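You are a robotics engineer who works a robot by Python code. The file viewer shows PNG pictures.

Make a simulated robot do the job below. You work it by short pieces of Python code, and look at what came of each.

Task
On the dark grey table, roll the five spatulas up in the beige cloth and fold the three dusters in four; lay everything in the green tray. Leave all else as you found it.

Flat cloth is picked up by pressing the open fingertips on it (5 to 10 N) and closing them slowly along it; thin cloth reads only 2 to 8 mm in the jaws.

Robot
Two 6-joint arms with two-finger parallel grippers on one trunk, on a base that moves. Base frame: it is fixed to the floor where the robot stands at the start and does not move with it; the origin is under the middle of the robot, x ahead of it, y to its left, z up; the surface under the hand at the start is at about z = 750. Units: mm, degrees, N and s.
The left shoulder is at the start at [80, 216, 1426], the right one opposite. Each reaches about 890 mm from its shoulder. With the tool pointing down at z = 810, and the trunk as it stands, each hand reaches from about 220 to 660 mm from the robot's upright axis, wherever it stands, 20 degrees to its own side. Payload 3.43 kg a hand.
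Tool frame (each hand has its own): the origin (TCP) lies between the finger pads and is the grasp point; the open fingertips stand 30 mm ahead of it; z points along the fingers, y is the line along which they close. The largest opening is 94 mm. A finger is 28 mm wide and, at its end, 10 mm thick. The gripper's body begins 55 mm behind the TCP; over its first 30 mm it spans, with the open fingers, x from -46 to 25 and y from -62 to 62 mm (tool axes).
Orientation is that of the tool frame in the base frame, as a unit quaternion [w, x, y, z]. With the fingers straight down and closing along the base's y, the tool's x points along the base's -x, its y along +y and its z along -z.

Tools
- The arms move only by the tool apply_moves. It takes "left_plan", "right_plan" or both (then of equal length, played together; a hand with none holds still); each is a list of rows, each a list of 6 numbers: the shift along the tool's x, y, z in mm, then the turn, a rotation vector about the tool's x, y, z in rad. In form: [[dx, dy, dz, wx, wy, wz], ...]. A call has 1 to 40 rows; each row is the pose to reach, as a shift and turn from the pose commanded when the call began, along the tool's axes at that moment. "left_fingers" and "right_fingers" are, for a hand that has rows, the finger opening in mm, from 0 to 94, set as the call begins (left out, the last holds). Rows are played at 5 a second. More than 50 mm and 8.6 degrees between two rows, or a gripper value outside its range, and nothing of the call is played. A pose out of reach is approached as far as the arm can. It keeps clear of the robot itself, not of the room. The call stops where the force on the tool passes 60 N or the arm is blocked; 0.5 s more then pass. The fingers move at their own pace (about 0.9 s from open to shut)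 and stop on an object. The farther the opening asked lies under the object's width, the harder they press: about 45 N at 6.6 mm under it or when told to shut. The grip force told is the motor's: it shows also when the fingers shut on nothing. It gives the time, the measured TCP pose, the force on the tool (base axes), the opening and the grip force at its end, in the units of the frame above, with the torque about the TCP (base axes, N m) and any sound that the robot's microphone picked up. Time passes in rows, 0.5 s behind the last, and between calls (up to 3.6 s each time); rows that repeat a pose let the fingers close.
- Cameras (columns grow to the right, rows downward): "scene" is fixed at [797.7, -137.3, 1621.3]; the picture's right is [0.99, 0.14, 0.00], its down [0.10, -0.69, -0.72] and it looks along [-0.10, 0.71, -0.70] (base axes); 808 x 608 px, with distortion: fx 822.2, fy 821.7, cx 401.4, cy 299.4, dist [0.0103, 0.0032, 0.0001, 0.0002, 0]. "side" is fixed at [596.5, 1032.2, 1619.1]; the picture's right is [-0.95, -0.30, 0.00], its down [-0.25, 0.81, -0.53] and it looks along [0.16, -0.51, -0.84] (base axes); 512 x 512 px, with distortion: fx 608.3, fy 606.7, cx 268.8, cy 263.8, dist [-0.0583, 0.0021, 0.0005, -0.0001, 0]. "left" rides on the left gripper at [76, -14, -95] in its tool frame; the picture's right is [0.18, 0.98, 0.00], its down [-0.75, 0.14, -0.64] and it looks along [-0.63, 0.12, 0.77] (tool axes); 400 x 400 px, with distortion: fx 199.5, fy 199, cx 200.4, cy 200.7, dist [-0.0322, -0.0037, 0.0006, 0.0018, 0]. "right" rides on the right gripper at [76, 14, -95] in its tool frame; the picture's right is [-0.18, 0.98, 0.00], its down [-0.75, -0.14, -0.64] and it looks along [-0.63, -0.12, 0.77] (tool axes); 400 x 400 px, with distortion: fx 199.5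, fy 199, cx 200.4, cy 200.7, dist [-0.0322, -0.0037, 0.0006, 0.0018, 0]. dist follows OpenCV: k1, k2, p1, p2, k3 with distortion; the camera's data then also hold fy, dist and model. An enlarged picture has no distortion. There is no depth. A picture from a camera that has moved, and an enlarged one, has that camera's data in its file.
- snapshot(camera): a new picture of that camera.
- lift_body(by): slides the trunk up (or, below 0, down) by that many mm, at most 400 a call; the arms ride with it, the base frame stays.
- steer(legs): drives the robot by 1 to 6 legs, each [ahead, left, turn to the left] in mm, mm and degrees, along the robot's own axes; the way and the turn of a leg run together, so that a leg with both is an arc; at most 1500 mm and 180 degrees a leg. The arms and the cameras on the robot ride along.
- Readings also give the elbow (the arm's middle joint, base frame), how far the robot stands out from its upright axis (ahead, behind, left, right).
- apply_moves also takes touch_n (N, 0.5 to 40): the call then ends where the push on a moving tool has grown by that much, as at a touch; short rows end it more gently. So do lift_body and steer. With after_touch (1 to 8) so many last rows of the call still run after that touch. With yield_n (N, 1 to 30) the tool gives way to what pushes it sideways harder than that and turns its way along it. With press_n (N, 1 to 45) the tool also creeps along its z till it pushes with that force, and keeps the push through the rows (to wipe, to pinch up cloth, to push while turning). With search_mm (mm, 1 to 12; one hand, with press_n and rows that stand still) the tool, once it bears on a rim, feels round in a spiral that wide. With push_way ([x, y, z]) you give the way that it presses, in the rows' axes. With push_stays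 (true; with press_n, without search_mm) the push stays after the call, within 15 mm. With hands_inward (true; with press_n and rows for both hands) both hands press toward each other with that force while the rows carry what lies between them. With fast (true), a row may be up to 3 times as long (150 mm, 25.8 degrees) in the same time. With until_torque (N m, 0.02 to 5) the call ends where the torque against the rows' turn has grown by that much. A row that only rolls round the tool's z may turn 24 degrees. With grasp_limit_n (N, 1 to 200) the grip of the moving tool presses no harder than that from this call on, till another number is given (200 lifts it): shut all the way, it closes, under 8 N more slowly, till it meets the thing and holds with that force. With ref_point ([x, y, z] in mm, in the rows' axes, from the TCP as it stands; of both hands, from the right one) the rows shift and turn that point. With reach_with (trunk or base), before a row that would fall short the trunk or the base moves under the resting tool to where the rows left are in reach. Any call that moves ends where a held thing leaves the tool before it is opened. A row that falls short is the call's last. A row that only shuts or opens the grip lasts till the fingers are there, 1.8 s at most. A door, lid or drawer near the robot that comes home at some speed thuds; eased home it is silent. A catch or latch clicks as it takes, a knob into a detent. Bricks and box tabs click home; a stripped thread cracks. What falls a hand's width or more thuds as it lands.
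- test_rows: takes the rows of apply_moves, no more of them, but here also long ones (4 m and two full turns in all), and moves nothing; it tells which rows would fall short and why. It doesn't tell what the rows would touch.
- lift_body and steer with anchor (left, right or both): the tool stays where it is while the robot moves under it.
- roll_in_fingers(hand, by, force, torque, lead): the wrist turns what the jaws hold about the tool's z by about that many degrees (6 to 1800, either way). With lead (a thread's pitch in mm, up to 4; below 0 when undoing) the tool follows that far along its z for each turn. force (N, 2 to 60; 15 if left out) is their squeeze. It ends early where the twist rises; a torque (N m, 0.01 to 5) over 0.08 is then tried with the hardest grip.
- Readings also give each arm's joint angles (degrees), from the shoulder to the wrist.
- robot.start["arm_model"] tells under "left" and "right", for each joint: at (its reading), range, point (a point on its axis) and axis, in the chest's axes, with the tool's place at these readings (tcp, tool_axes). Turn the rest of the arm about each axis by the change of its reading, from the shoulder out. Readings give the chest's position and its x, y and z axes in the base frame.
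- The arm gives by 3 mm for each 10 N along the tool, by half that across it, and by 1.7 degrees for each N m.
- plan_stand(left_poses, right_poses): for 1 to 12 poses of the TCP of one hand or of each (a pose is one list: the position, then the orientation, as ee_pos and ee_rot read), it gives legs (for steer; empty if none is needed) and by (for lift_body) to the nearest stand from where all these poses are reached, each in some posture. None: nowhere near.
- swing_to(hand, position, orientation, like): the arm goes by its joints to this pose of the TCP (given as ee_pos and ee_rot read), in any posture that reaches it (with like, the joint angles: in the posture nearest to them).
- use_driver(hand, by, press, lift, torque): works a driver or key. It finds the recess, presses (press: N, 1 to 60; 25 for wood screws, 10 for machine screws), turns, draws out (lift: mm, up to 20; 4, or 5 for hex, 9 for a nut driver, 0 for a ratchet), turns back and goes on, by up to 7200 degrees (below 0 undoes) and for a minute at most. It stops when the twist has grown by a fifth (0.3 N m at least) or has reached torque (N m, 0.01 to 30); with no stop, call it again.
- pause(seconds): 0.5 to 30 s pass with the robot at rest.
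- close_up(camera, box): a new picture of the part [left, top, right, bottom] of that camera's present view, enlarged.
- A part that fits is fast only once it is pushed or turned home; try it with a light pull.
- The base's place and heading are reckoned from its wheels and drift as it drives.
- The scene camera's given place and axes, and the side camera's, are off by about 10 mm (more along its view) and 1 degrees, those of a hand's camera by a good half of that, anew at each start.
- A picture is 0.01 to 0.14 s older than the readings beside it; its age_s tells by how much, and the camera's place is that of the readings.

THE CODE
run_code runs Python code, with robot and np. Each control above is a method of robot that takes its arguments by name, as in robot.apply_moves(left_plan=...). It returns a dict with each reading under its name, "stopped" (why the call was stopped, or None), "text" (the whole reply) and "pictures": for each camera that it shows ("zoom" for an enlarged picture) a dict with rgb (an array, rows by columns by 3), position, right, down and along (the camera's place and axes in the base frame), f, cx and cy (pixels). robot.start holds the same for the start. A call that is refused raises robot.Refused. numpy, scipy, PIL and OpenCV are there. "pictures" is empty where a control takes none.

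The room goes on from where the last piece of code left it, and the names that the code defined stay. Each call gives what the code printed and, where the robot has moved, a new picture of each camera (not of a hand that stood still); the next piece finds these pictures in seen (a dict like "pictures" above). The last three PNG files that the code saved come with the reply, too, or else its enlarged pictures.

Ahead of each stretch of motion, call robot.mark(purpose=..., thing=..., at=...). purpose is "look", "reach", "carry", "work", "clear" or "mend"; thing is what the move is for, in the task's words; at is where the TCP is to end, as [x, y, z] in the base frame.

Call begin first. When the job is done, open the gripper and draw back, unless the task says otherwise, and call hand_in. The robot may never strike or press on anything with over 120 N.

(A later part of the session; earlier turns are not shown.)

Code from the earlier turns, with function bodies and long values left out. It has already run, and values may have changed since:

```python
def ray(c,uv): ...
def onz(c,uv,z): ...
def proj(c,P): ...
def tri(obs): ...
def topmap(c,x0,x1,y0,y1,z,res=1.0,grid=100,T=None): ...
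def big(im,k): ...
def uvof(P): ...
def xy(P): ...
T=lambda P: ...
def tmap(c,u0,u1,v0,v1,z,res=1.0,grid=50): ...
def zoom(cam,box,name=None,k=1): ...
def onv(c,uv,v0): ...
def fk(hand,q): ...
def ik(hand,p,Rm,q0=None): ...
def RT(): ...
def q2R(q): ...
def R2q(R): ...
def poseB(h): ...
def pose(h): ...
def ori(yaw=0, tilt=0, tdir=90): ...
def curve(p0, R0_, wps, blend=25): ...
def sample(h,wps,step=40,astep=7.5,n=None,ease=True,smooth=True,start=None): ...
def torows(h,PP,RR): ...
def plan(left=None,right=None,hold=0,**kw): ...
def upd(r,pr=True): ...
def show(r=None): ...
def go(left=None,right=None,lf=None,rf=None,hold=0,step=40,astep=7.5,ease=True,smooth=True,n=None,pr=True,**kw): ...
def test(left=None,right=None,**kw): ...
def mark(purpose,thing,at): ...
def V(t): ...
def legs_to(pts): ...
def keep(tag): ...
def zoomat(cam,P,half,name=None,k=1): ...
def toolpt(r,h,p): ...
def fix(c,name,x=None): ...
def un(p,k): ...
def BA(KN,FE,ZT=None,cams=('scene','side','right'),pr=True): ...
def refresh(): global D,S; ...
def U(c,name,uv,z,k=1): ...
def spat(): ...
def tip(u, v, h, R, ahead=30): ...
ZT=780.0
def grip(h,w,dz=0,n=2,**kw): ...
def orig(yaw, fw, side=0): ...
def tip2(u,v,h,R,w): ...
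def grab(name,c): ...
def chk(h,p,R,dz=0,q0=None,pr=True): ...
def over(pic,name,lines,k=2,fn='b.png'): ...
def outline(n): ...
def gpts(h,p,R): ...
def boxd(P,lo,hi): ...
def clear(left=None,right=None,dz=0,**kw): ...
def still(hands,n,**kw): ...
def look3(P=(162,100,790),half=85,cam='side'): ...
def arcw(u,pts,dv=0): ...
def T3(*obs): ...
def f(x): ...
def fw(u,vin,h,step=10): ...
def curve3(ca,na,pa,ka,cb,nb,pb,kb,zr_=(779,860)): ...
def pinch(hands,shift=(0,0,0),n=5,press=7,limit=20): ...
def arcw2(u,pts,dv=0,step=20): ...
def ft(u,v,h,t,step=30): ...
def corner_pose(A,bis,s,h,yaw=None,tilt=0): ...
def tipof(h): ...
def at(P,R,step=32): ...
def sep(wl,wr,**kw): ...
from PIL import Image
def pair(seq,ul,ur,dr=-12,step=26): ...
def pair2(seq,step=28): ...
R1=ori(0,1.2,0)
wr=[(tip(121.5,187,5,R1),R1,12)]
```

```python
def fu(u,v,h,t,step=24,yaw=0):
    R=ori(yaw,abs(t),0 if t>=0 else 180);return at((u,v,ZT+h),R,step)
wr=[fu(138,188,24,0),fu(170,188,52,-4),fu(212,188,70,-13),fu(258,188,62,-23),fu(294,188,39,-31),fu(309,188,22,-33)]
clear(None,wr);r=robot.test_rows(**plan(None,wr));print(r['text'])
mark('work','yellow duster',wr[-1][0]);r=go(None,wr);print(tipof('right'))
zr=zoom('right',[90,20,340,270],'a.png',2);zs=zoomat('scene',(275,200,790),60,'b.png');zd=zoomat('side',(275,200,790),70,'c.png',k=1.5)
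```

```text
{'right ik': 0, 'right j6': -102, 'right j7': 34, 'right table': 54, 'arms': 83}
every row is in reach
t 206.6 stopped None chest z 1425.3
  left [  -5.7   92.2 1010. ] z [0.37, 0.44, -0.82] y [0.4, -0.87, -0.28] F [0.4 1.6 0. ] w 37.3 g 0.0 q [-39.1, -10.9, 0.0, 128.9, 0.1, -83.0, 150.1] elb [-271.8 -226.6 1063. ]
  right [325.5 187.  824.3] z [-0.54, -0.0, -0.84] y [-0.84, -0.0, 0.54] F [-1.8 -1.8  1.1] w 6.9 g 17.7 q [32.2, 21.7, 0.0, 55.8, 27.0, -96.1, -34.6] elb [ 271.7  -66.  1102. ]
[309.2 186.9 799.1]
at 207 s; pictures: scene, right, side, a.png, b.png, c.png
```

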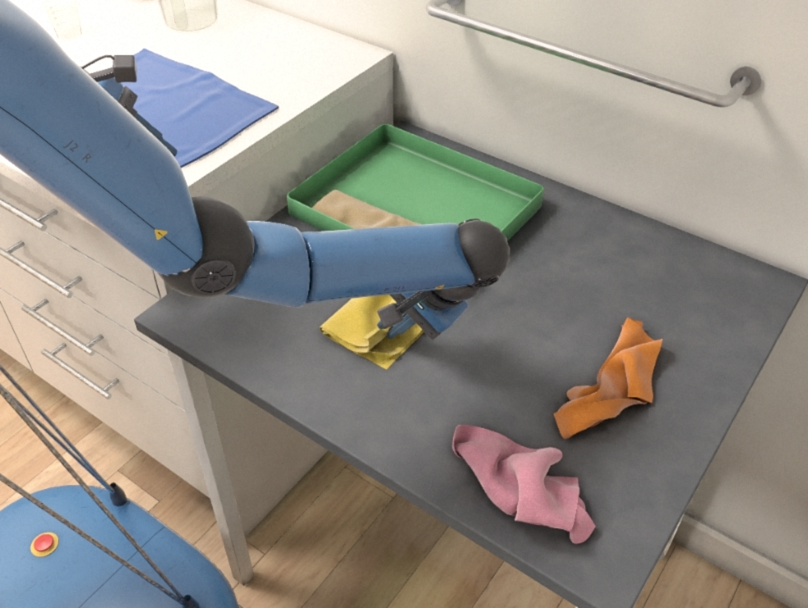

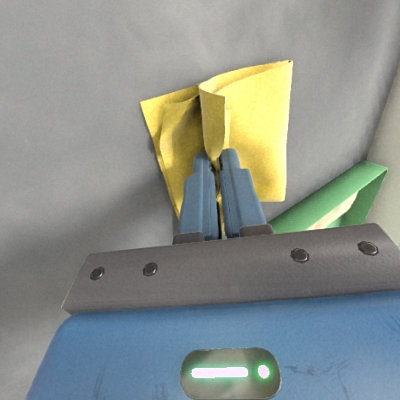

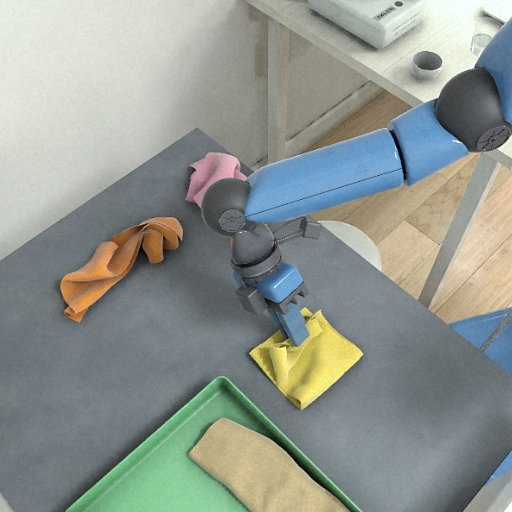

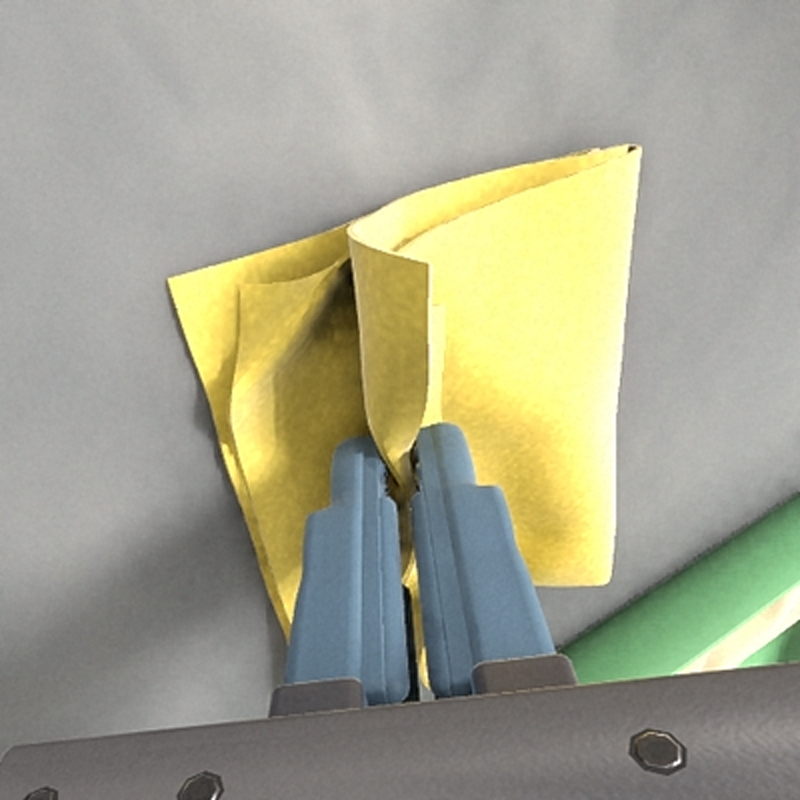

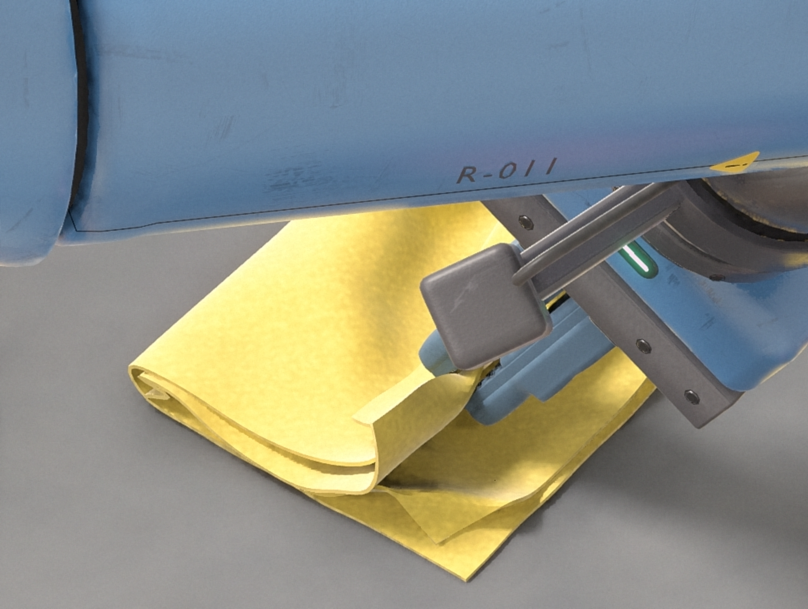

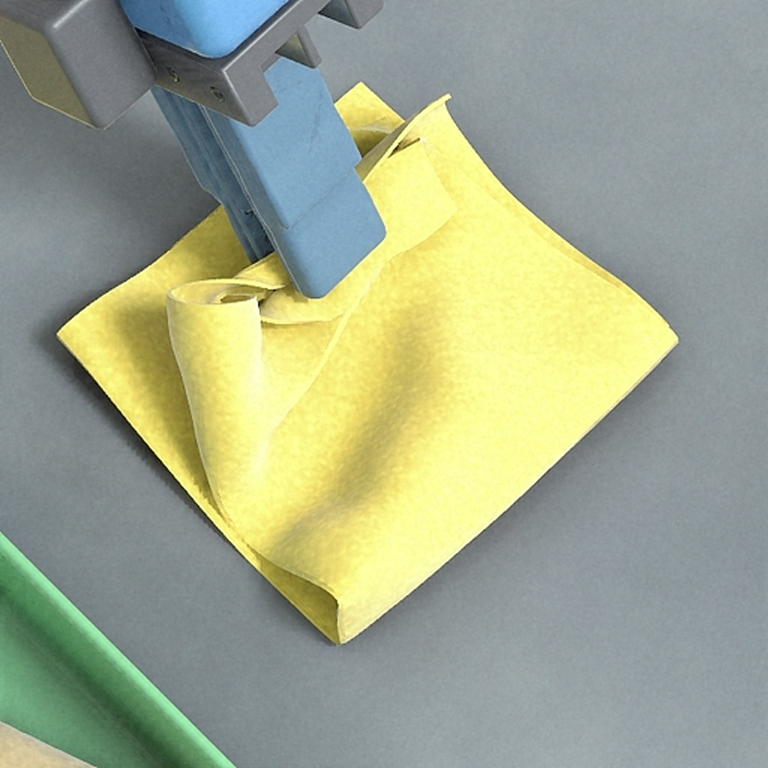

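```python
print(T3((zs,'scene',(467,581),1),(zd,'side',(361,82),1.5)))
print(T3((zs,'scene',(130,370),1),(zd,'side',(678,340),1.5)))
print(T3((zs,'scene',(371,422),1),(zd,'side',(449,95),1.5)))
print(U(zd,'side',[(58,334),(340,643)],786,1.5))
Image.fromarray(tmap(fix(zd,'side'),200,370,115,280,788,0.25,10)).save('a.png')
```

```text
(array([344.3, 134.8, 780.5]), [0.0, 0.0])
(array([228.6, 135.4, 790.2]), [0.0, 0.0])
(array([311.8, 137.4, 819.7]), [0.3, 0.3])
[[347.1 249.8 786. ]
 [235.7 257.7 786. ]]
at 207 s; pictures: a.png
```

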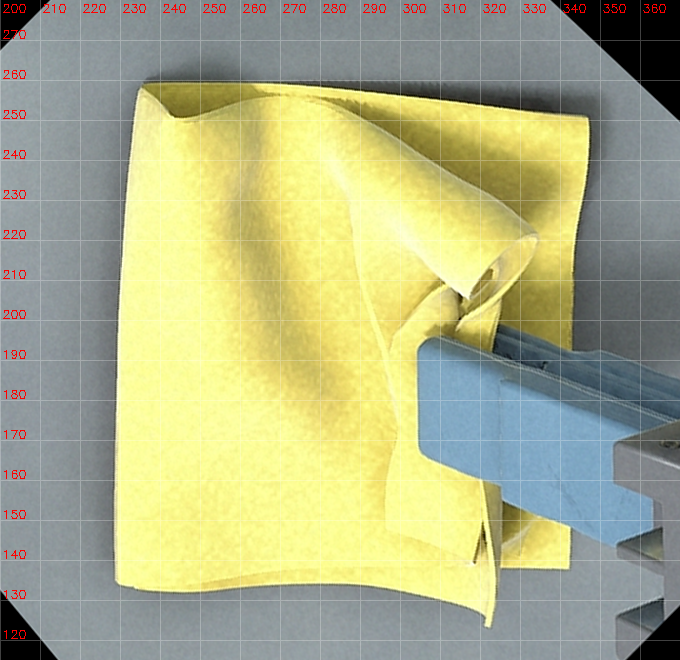

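```python
p,R=pose('right')
R2=ori(0,22,180)
wr=[(p+[5,0,11],R,3.2),at((335,188,ZT+70),R2,25)]
mark('clear','yellow duster',wr[-1][0]);r=go(None,wr,rf=54)
zr=zoom('right',[90,20,340,270],'a.png',2);zs=zoomat('scene',(285,200,790),60,'b.png');zd=zoomat('side',(285,200,790),70,'c.png',k=1.5)
```

```text
t 209.1 stopped None chest z 1425.3
  left [  -5.8   92.  1010.1] z [0.37, 0.44, -0.82] y [0.4, -0.87, -0.28] F [0.7 1.8 0.3] w 37.3 g 0.0 q [-39.1, -10.9, 0.0, 128.8, 0.1, -83.1, 150.1] elb [-271.8 -226.6 1063. ]
  right [345.4 187.4 877.6] z [-0.37, 0.0, -0.93] y [-0.93, 0.01, 0.37] F [-0.3 -1.4 -0.4] w 54.1 g 0.0 q [30.8, 17.4, 0.0, 75.2, 19.2, -103.6, -28.4] elb [ 255.1  -85.5 1091. ]
at 209 s; pictures: scene, right, side, a.png, b.png, c.png
```

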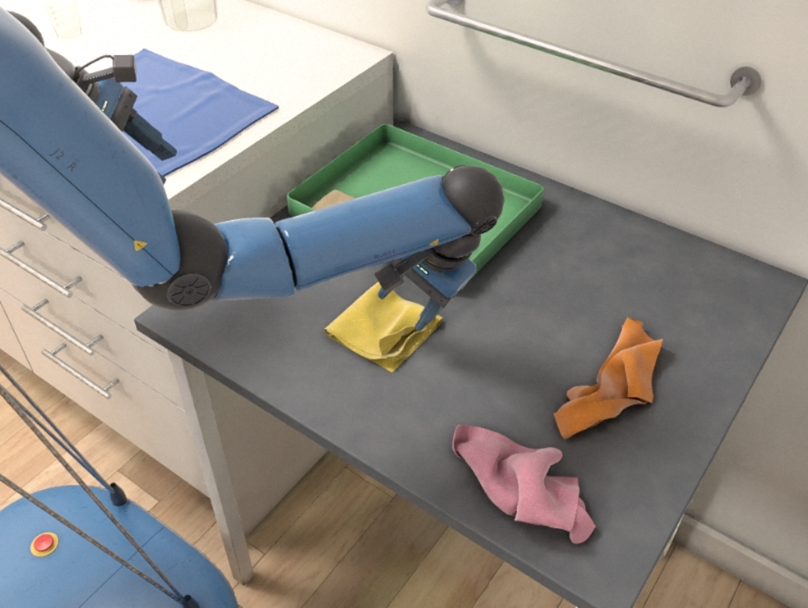

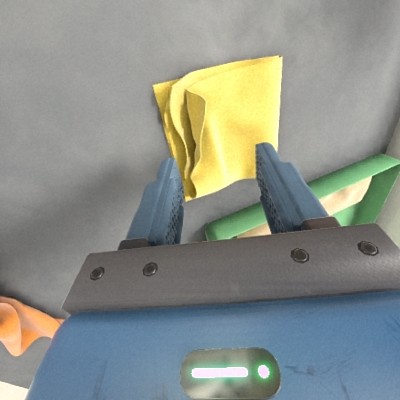

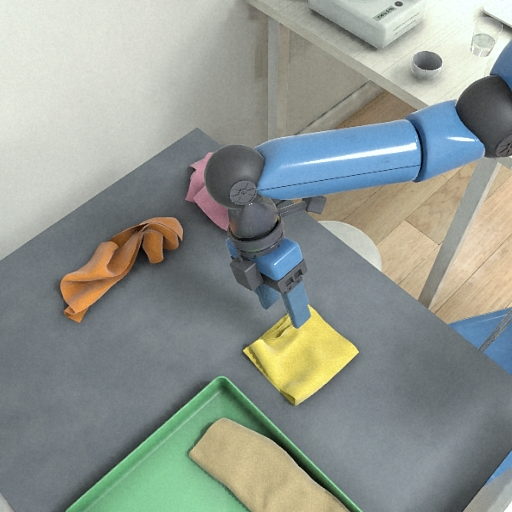

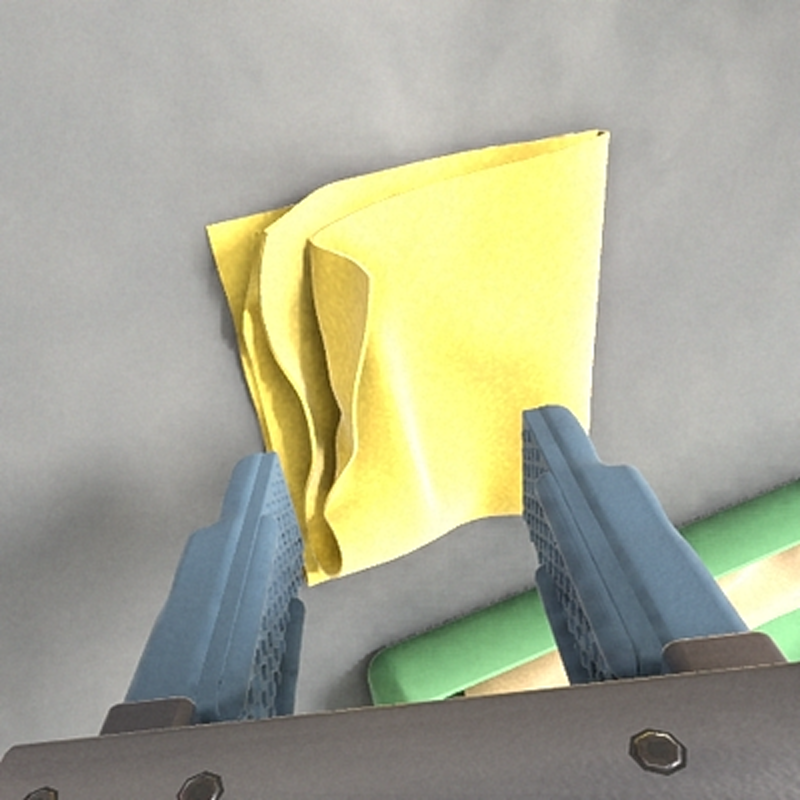

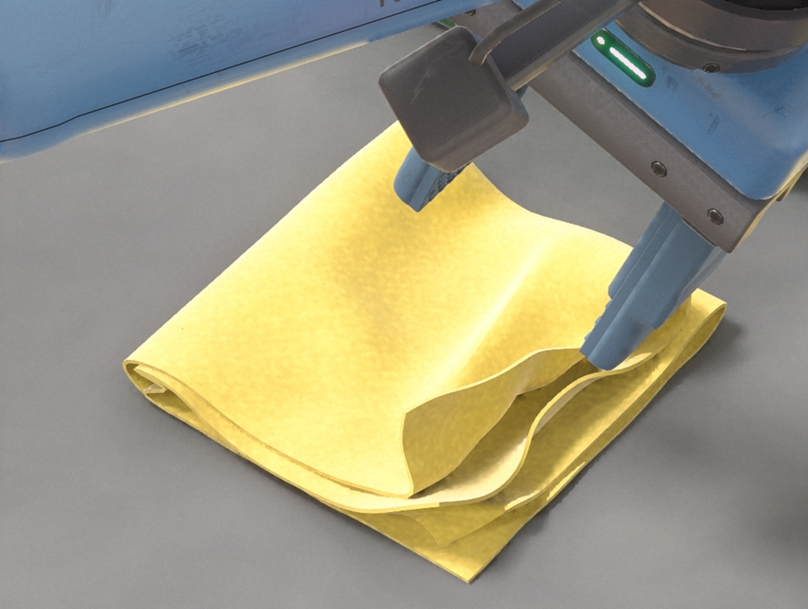

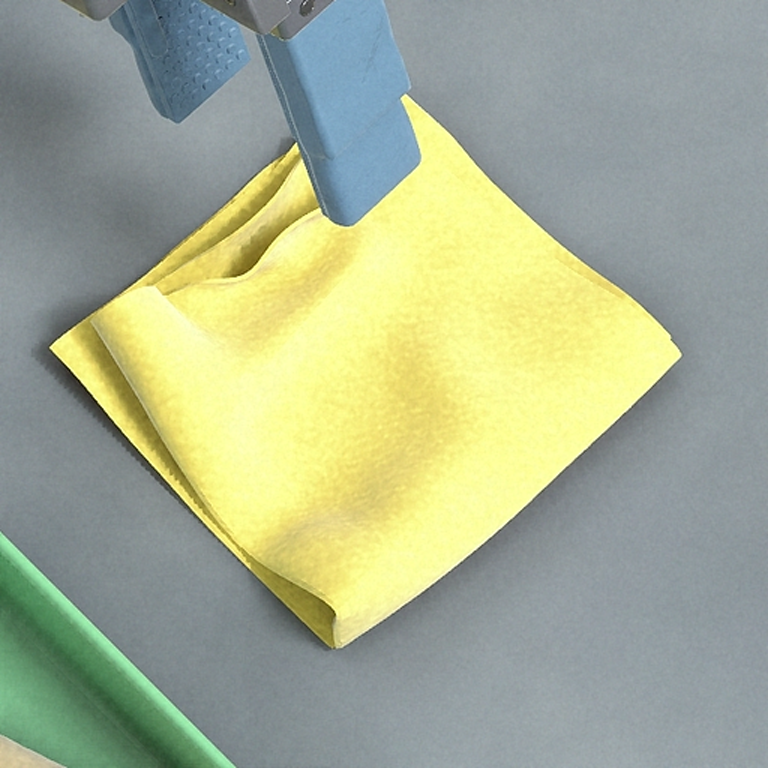

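```python
zs=zoomat('scene',(285,200,790),60,'b.png');zd=zoomat('side',(285,200,790),70,'c.png',k=1.5)
Image.fromarray(tmap(fix(zd,'side'),205,375,115,280,788,0.25,10)).save('a.png')
```

```text
at 209 s; pictures: b.png, c.png, a.png
```

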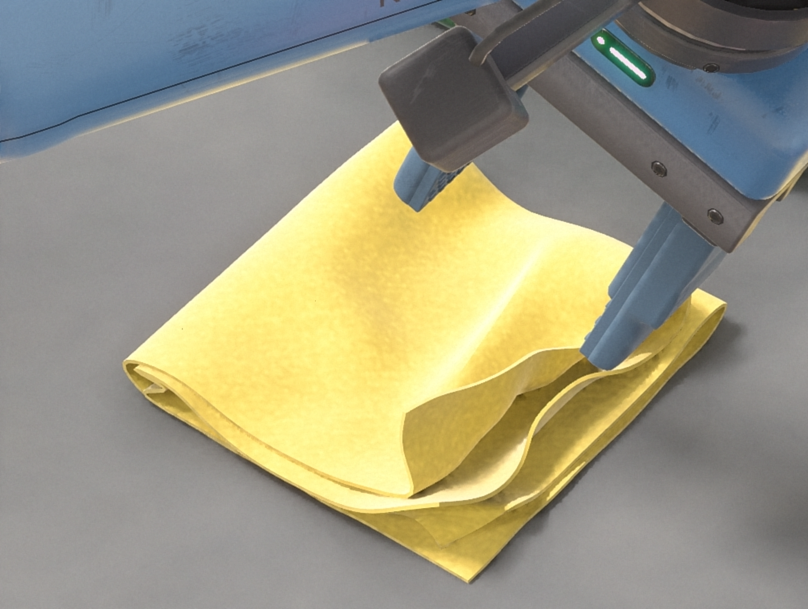

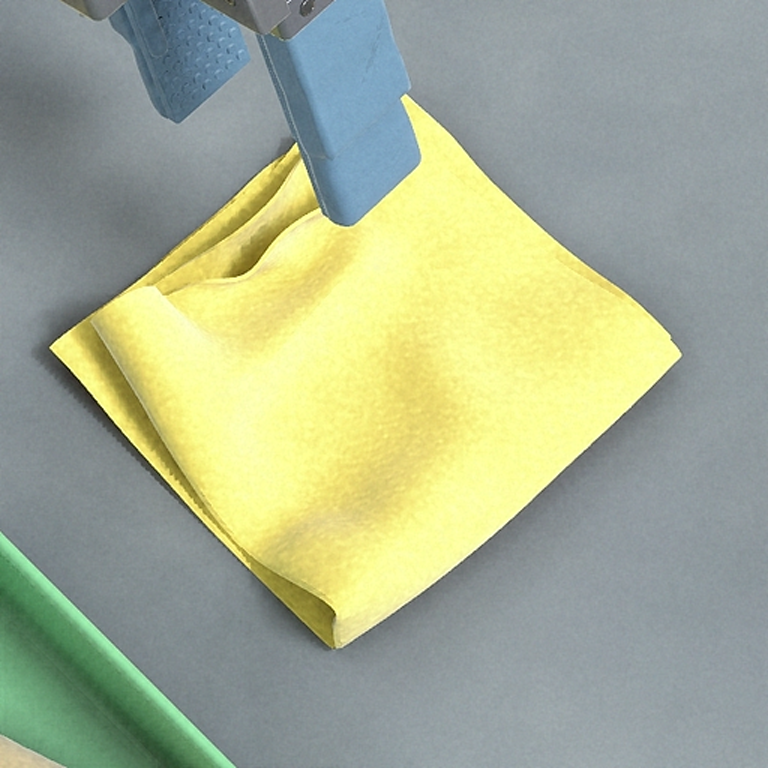

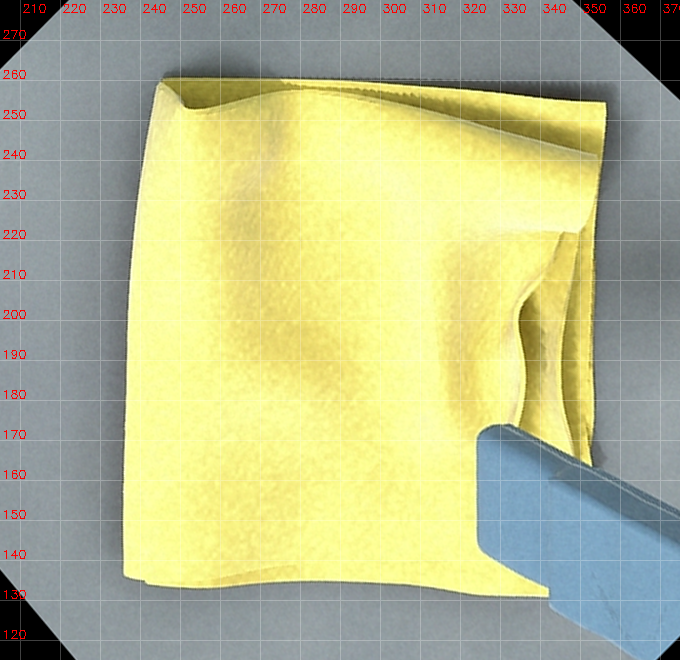

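```python
R3=ori(0,4,0)
wr=[(tip(285,193,58,ori(0,4,180)),ori(0,4,180),35),(tip(253,196,36,R3),R3,25),(tip(251,196,7,R3),R3,14)]
clear(None,wr)
mark('reach','yellow duster',wr[-1][0]);r=go(None,wr,rf=38)
r=still(('right',),3,press_n=8)
zr=zoom('right',[110,60,310,260],'a.png',2);zs=zoomat('scene',(275,200,790),60,'b.png')
```

```text
{'right ik': 0, 'right j6': -103, 'right j7': 26, 'right table': 76, 'arms': 141}
t 211.1 stopped None chest z 1425.3
  left [  -6.1   92.  1010.1] z [0.37, 0.44, -0.82] y [0.4, -0.87, -0.28] F [0.8 1.6 0.6] w 37.3 g 0.2 q [-39.1, -10.9, 0.0, 128.8, 0.1, -83.1, 150.1] elb [-271.8 -226.6 1063. ]
  right [249.5 196.7 817.6] z [0.07, 0.0, -1.0] y [-1.0, -0.0, -0.07] F [-1.7  0.1 -1.6] w 38.0 g 0.0 q [7.1, 8.7, 0.0, 78.8, -3.9, -86.9, -7.7] elb [ 192.6 -116.9 1073. ]
t 211.9 stopped None chest z 1425.5
  left [  -6.6   91.1 1010.4] z [0.37, 0.44, -0.82] y [0.4, -0.87, -0.28] F [0.7 2.2 0.7] w 37.3 g 0.0 q [-39.1, -10.9, 0.0, 128.8, 0.1, -83.0, 150.1] elb [-271.8 -226.6 1063. ]
  right [249.5 196.7 812. ] z [0.07, 0.0, -1.0] y [-1.0, -0.0, -0.07] F [-2.3  1.2  7.7] w 38.0 g 0.0 q [7.2, 9.0, 0.0, 77.3, -3.8, -85.6, -7.7] elb [ 192.9 -115.6 1073. ]
at 212 s; pictures: scene, right, side, a.png, b.png
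```

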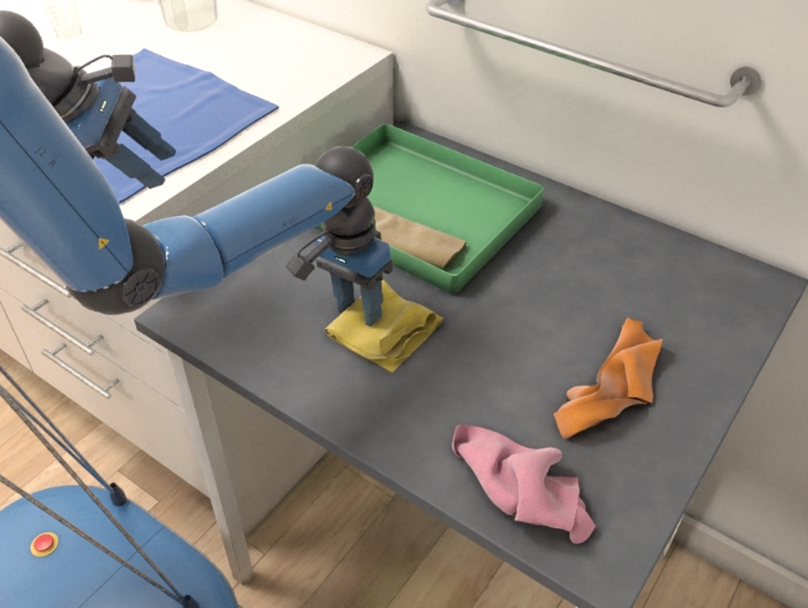

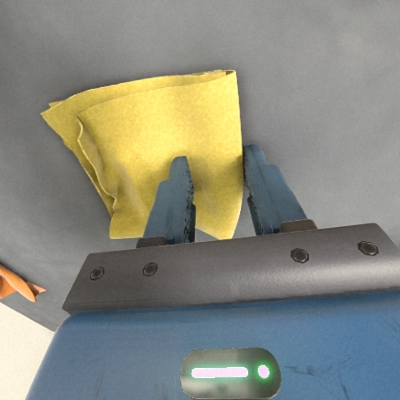

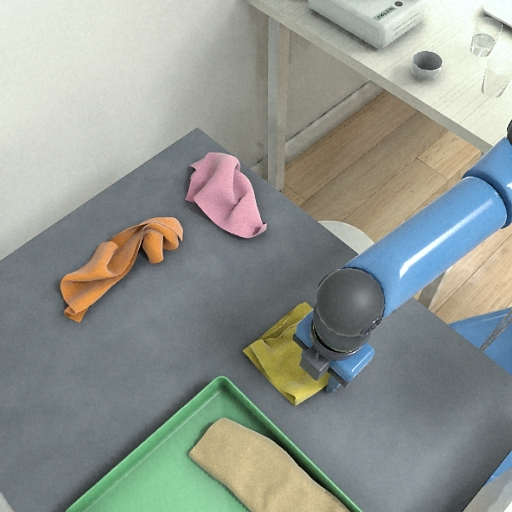

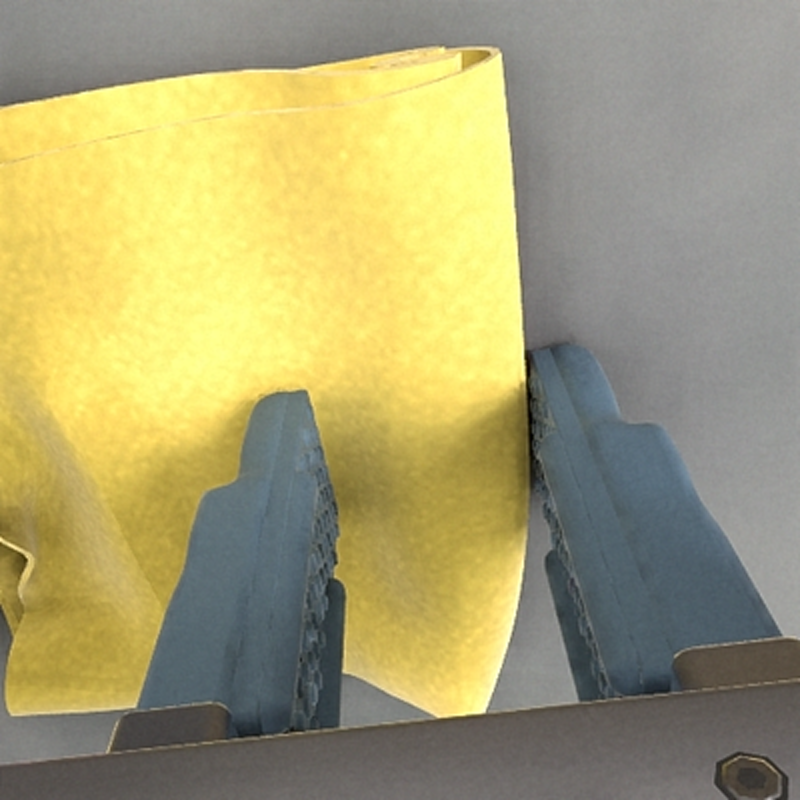

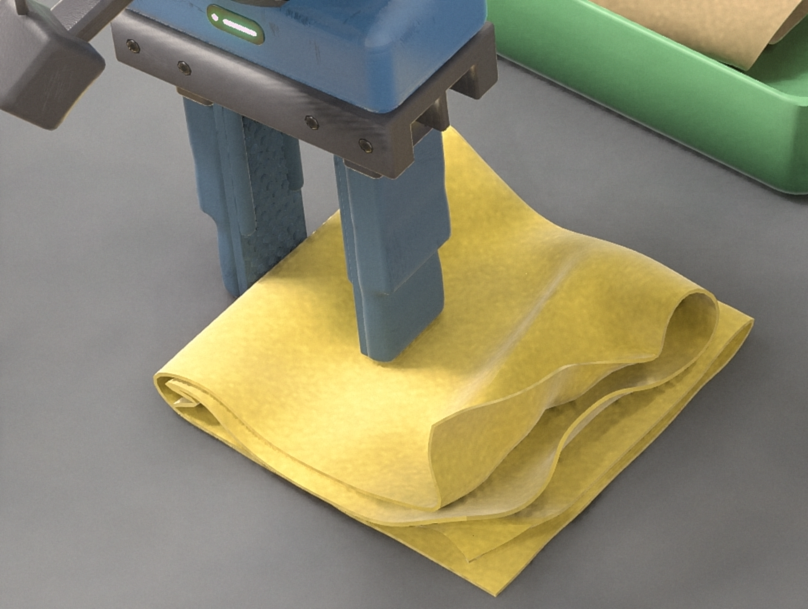

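```python
mark('work','yellow duster',pose('right')[0]+[13,0,0]);r=pinch(['right'],shift=(13,0,0),n=9,press=8)
zr=zoom('right',[110,40,310,240],'a.png',2);zs=zoomat('scene',(285,200,790),55,'b.png');zd=zoomat('side',(285,200,790),70,'c.png',k=1.5)
```

```text
t 214.4 stopped None chest z 1425.4
  left [  -6.5   91.2 1010.4] z [0.37, 0.44, -0.82] y [0.4, -0.87, -0.28] F [0.7 2.2 0.7] w 37.3 g 0.1 q [-39.1, -10.9, 0.0, 128.8, 0.1, -83.0, 150.1] elb [-271.8 -226.6 1063. ]
  right [262.3 197.4 812.6] z [0.07, 0.0, -1.0] y [-1.0, 0.0, -0.07] F [-3.5 -0.   9.8] w 11.2 g 17.3 q [8.8, 9.4, 0.0, 76.9, -4.0, -85.5, -9.3] elb [ 195.9 -112.7 1074. ]
at 214 s; pictures: scene, right, side, a.png, b.png, c.png
```

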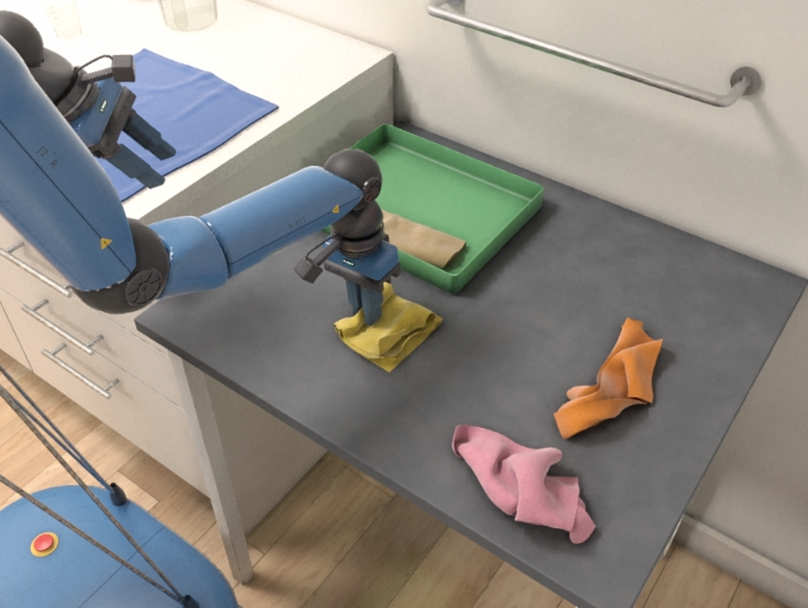

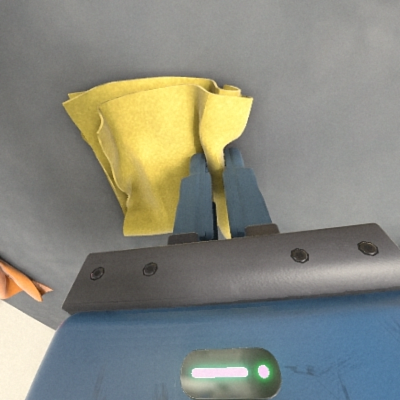

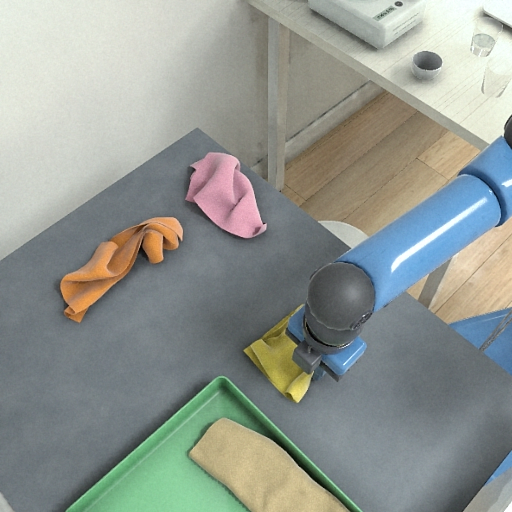

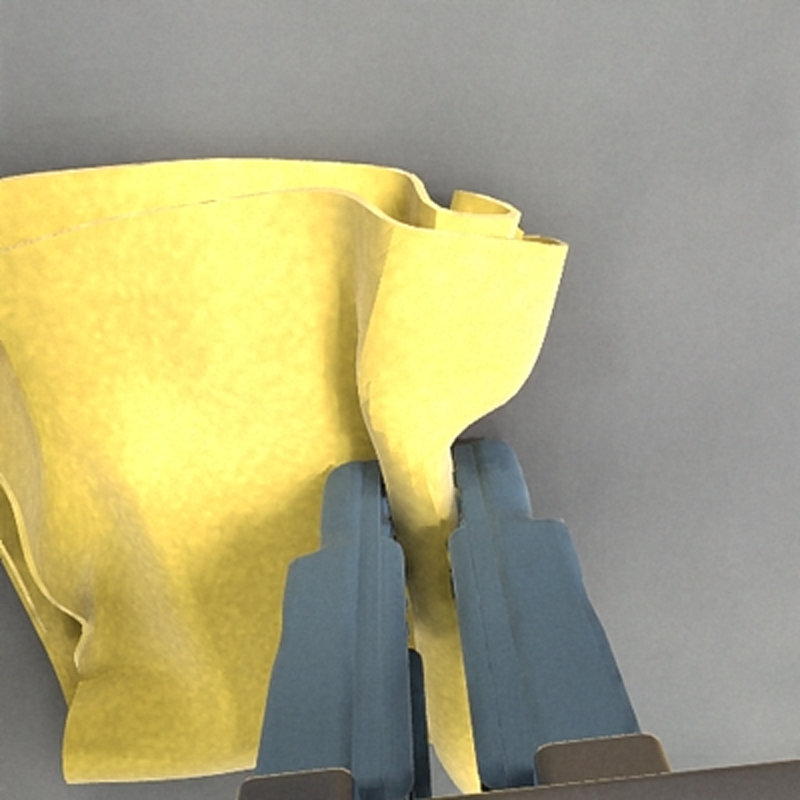

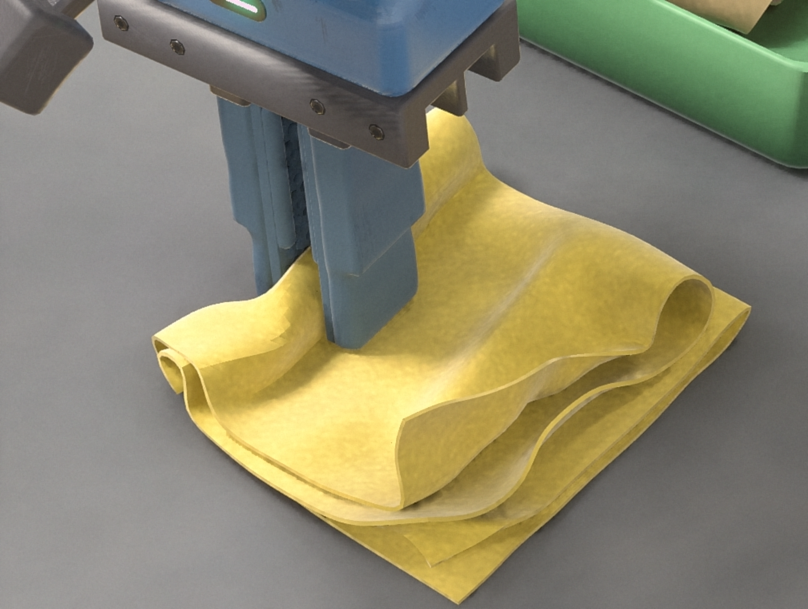

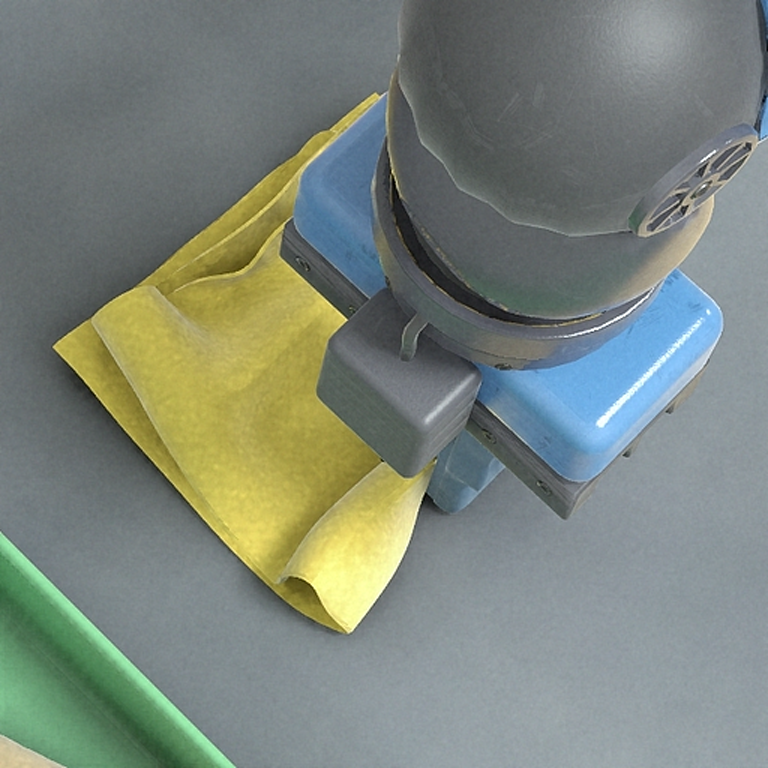

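```python
wr=[at((274,197,ZT+48),ori(0,16,0),22),at((262,228,ZT+120),ori(22,28,22),32),at((175,335,ZT+165),ori(60,38,60),36),at((80,462,ZT+135),ori(90,42,90),32)]
clear(None,wr);r=robot.test_rows(**plan(None,wr));print(r['text'])
```

```text
{'right ik': 0, 'right j6': -94, 'right j7': 75, 'right table': 80, 'arms': 35}
every row is in reach
at 214 s; pictures: scene, side
```

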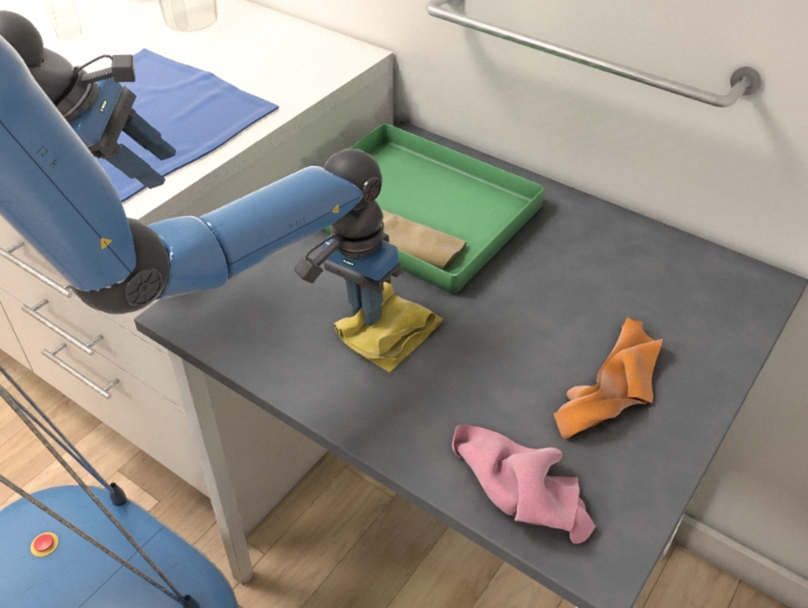

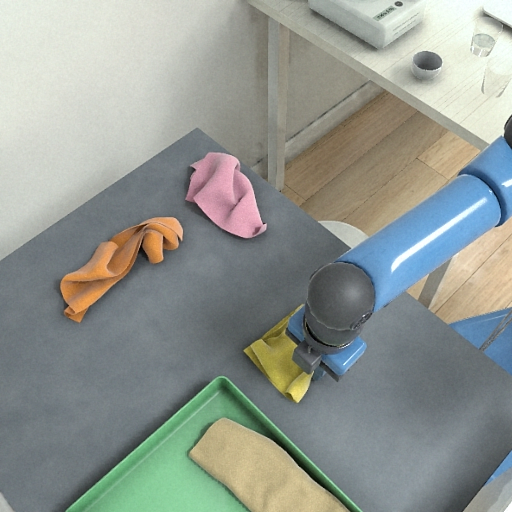

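```python
wr=[at((274,197,ZT+48),ori(0,16,0),22),at((262,228,ZT+120),ori(22,28,22),32),at((180,345,ZT+165),ori(58,38,58),36),at((84,505,ZT+135),ori(90,44,90),32)]
c=clear(None,wr);r=robot.test_rows(**plan(None,wr));print(r['text'])
if 'short' not in r['text']:
    mark('carry','yellow duster',wr[-1][0]);r=go(None,wr,hold=1);print(tipof('right'))
```

```text
{'right ik': 0, 'right j6': -94, 'right j7': 75, 'right table': 80, 'arms': 38}
every row is in reach
t 218.4 stopped None chest z 1425.3
  left [  -5.9   91.7 1010.2] z [0.37, 0.44, -0.82] y [0.4, -0.87, -0.28] F [0.7 1.9 0.5] w 37.3 g 0.0 q [-39.1, -10.9, 0.0, 128.8, 0.1, -83.1, 150.1] elb [-271.8 -226.6 1063. ]
  right [ 84.4 483.2 932.5] z [-0.0, 0.69, -0.72] y [0.0, -0.72, -0.69] F [-1.6 -0.7 -0.1] w 9.2 g 17.1 q [-10.6, 36.9, 0.0, 45.9, -10.5, -39.9, -74.7] elb [ 138.3   36.  1158. ]
[ 84.3 504.  910.8]
at 218 s; pictures: scene, right, side
```

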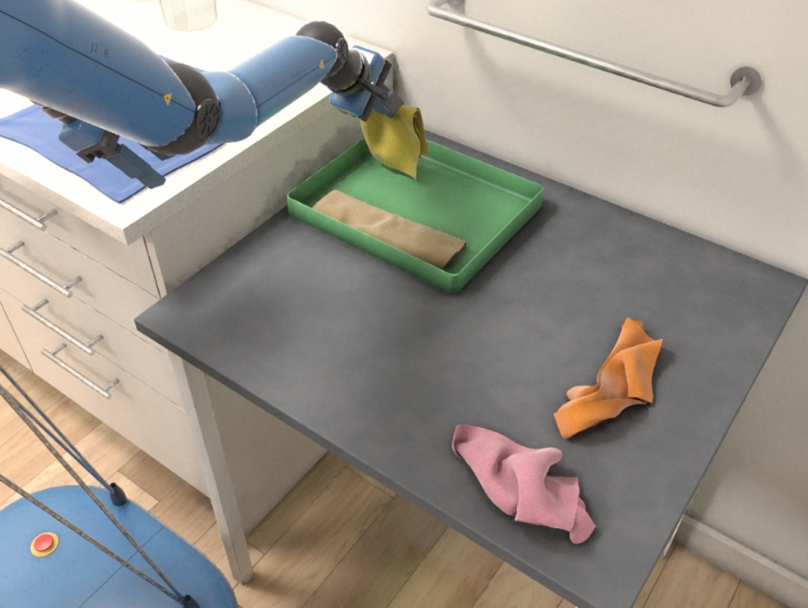

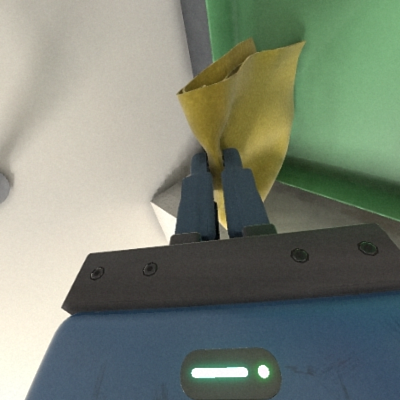

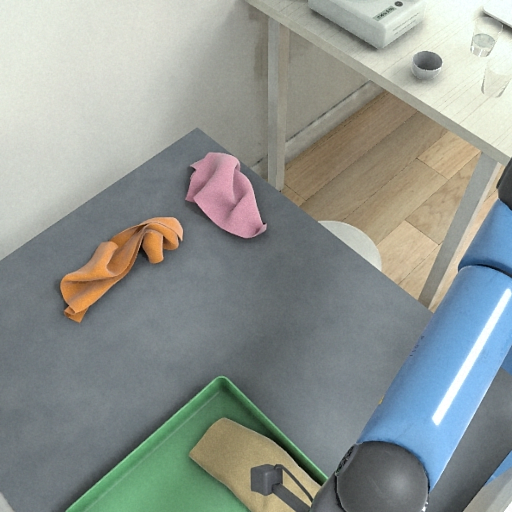

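```python
P=tipof('right')+[0,15,-45]
zs=zoomat('scene',P,60,'a.png');zd=zoomat('side',P,90,'b.png',k=1.5);zr=zoom('right',[60,0,340,280],'c.png',2)
```

```text
at 219 s; pictures: a.png, b.png, c.png
```

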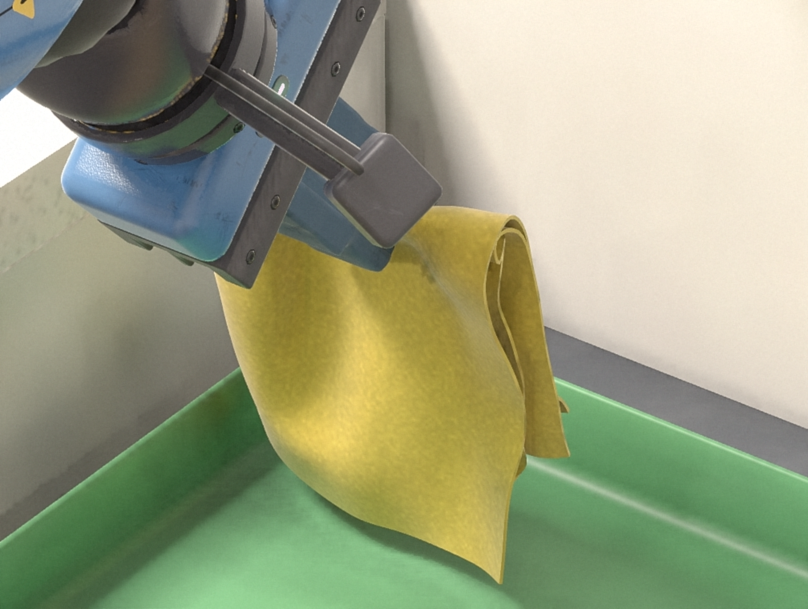

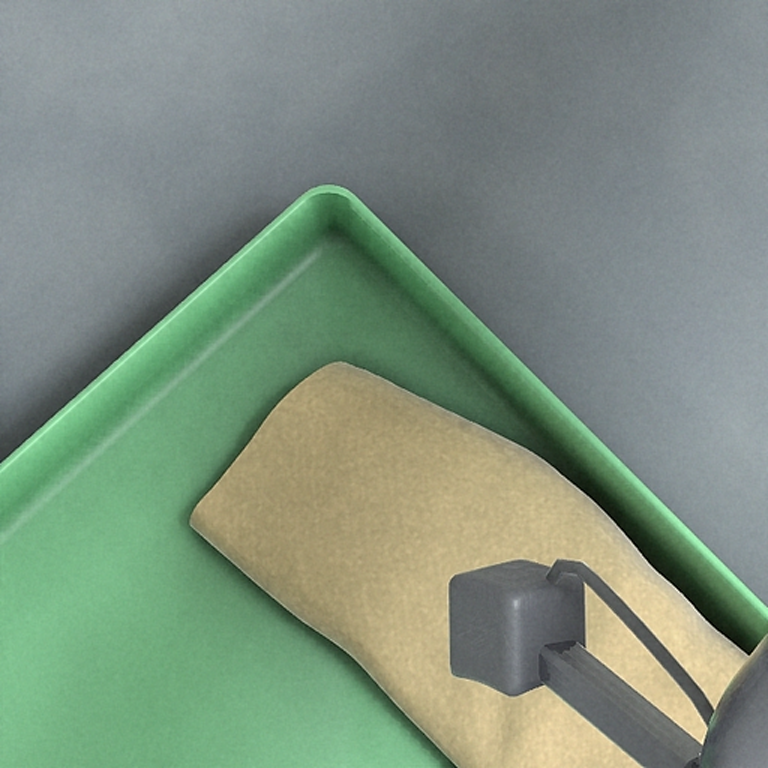

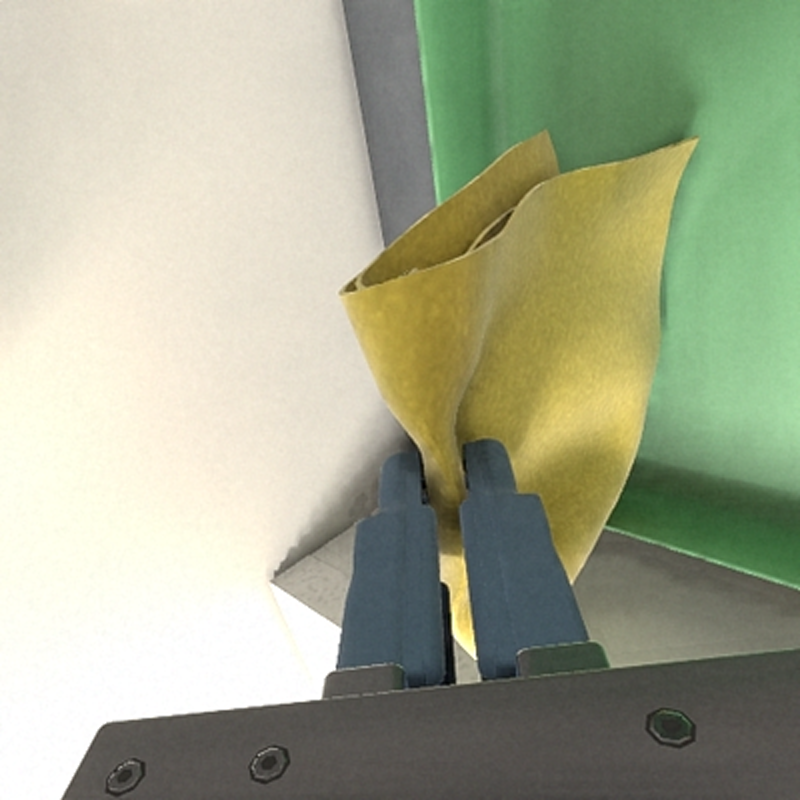

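```python
for a,b in [((501,583),(698,138)),((569,456),(546,130)),((515,217),(342,292))]:
    print(T3((zs,'scene',a,1),(zr,'right',b,2)))
curve3(zs,'scene',[(440,545),(380,522),(320,495),(275,452),(255,400)],1,zr,'right',[(698,138),(672,220),(660,320),(652,400),(630,470),(600,545),(575,585)],2,(785,900))
```

```text
(array([140.2, 498.5, 791.8]), [2.0, 2.0])
(array([150.7, 521.3, 834.8]), [2.3, 2.3])
(array([137.7, 503.8, 928.6]), [1.7, 1.7])
(440, 545) [107.3 506.4 788.2] 0.2
(380, 522) [ 81.5 507.2 786.5] 0.1
(320, 495) [ 56.  507.1 787.2] 0.2
(275, 452) [ 36.9 507.1 797.2] 0.0
(255, 400) [ 34.  500.5 820.8] 0.1
at 219 s; pictures: none, as the robot has not moved
```

```python
def fv(u,v,z,t,step=18,yaw=90): return at((u,v,z),ori(yaw,t,90),step)
wr=[fv(76,541,917,45),fv(75,527,901,45),fv(75,501,873,43),fv(75,469,839,40),fv(75,436,808,38)]
c=clear(None,wr);r=robot.test_rows(**plan(None,wr));print(r['text'])
P,R=sample('right',wr);print((P+R[:,:,2]*30).round())
```

```text
{'right ik': 0, 'right j6': -37, 'right j7': 74, 'right table': 52, 'right bar': 45, 'right counter': 40, 'arms': 30}
every row is in reach
[[ 82. 519. 914.]
 [ 78. 537. 917.]
 [ 76. 540. 916.]
 [ 75. 527. 901.]
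 [ 75. 515. 888.]
 [ 75. 503. 876.]
 [ 75. 492. 863.]
 [ 75. 480. 850.]
 [ 75. 468. 838.]
 [ 75. 455. 826.]
 [ 75. 442. 814.]
 [ 75. 436. 808.]]
at 219 s; pictures: scene, side
```

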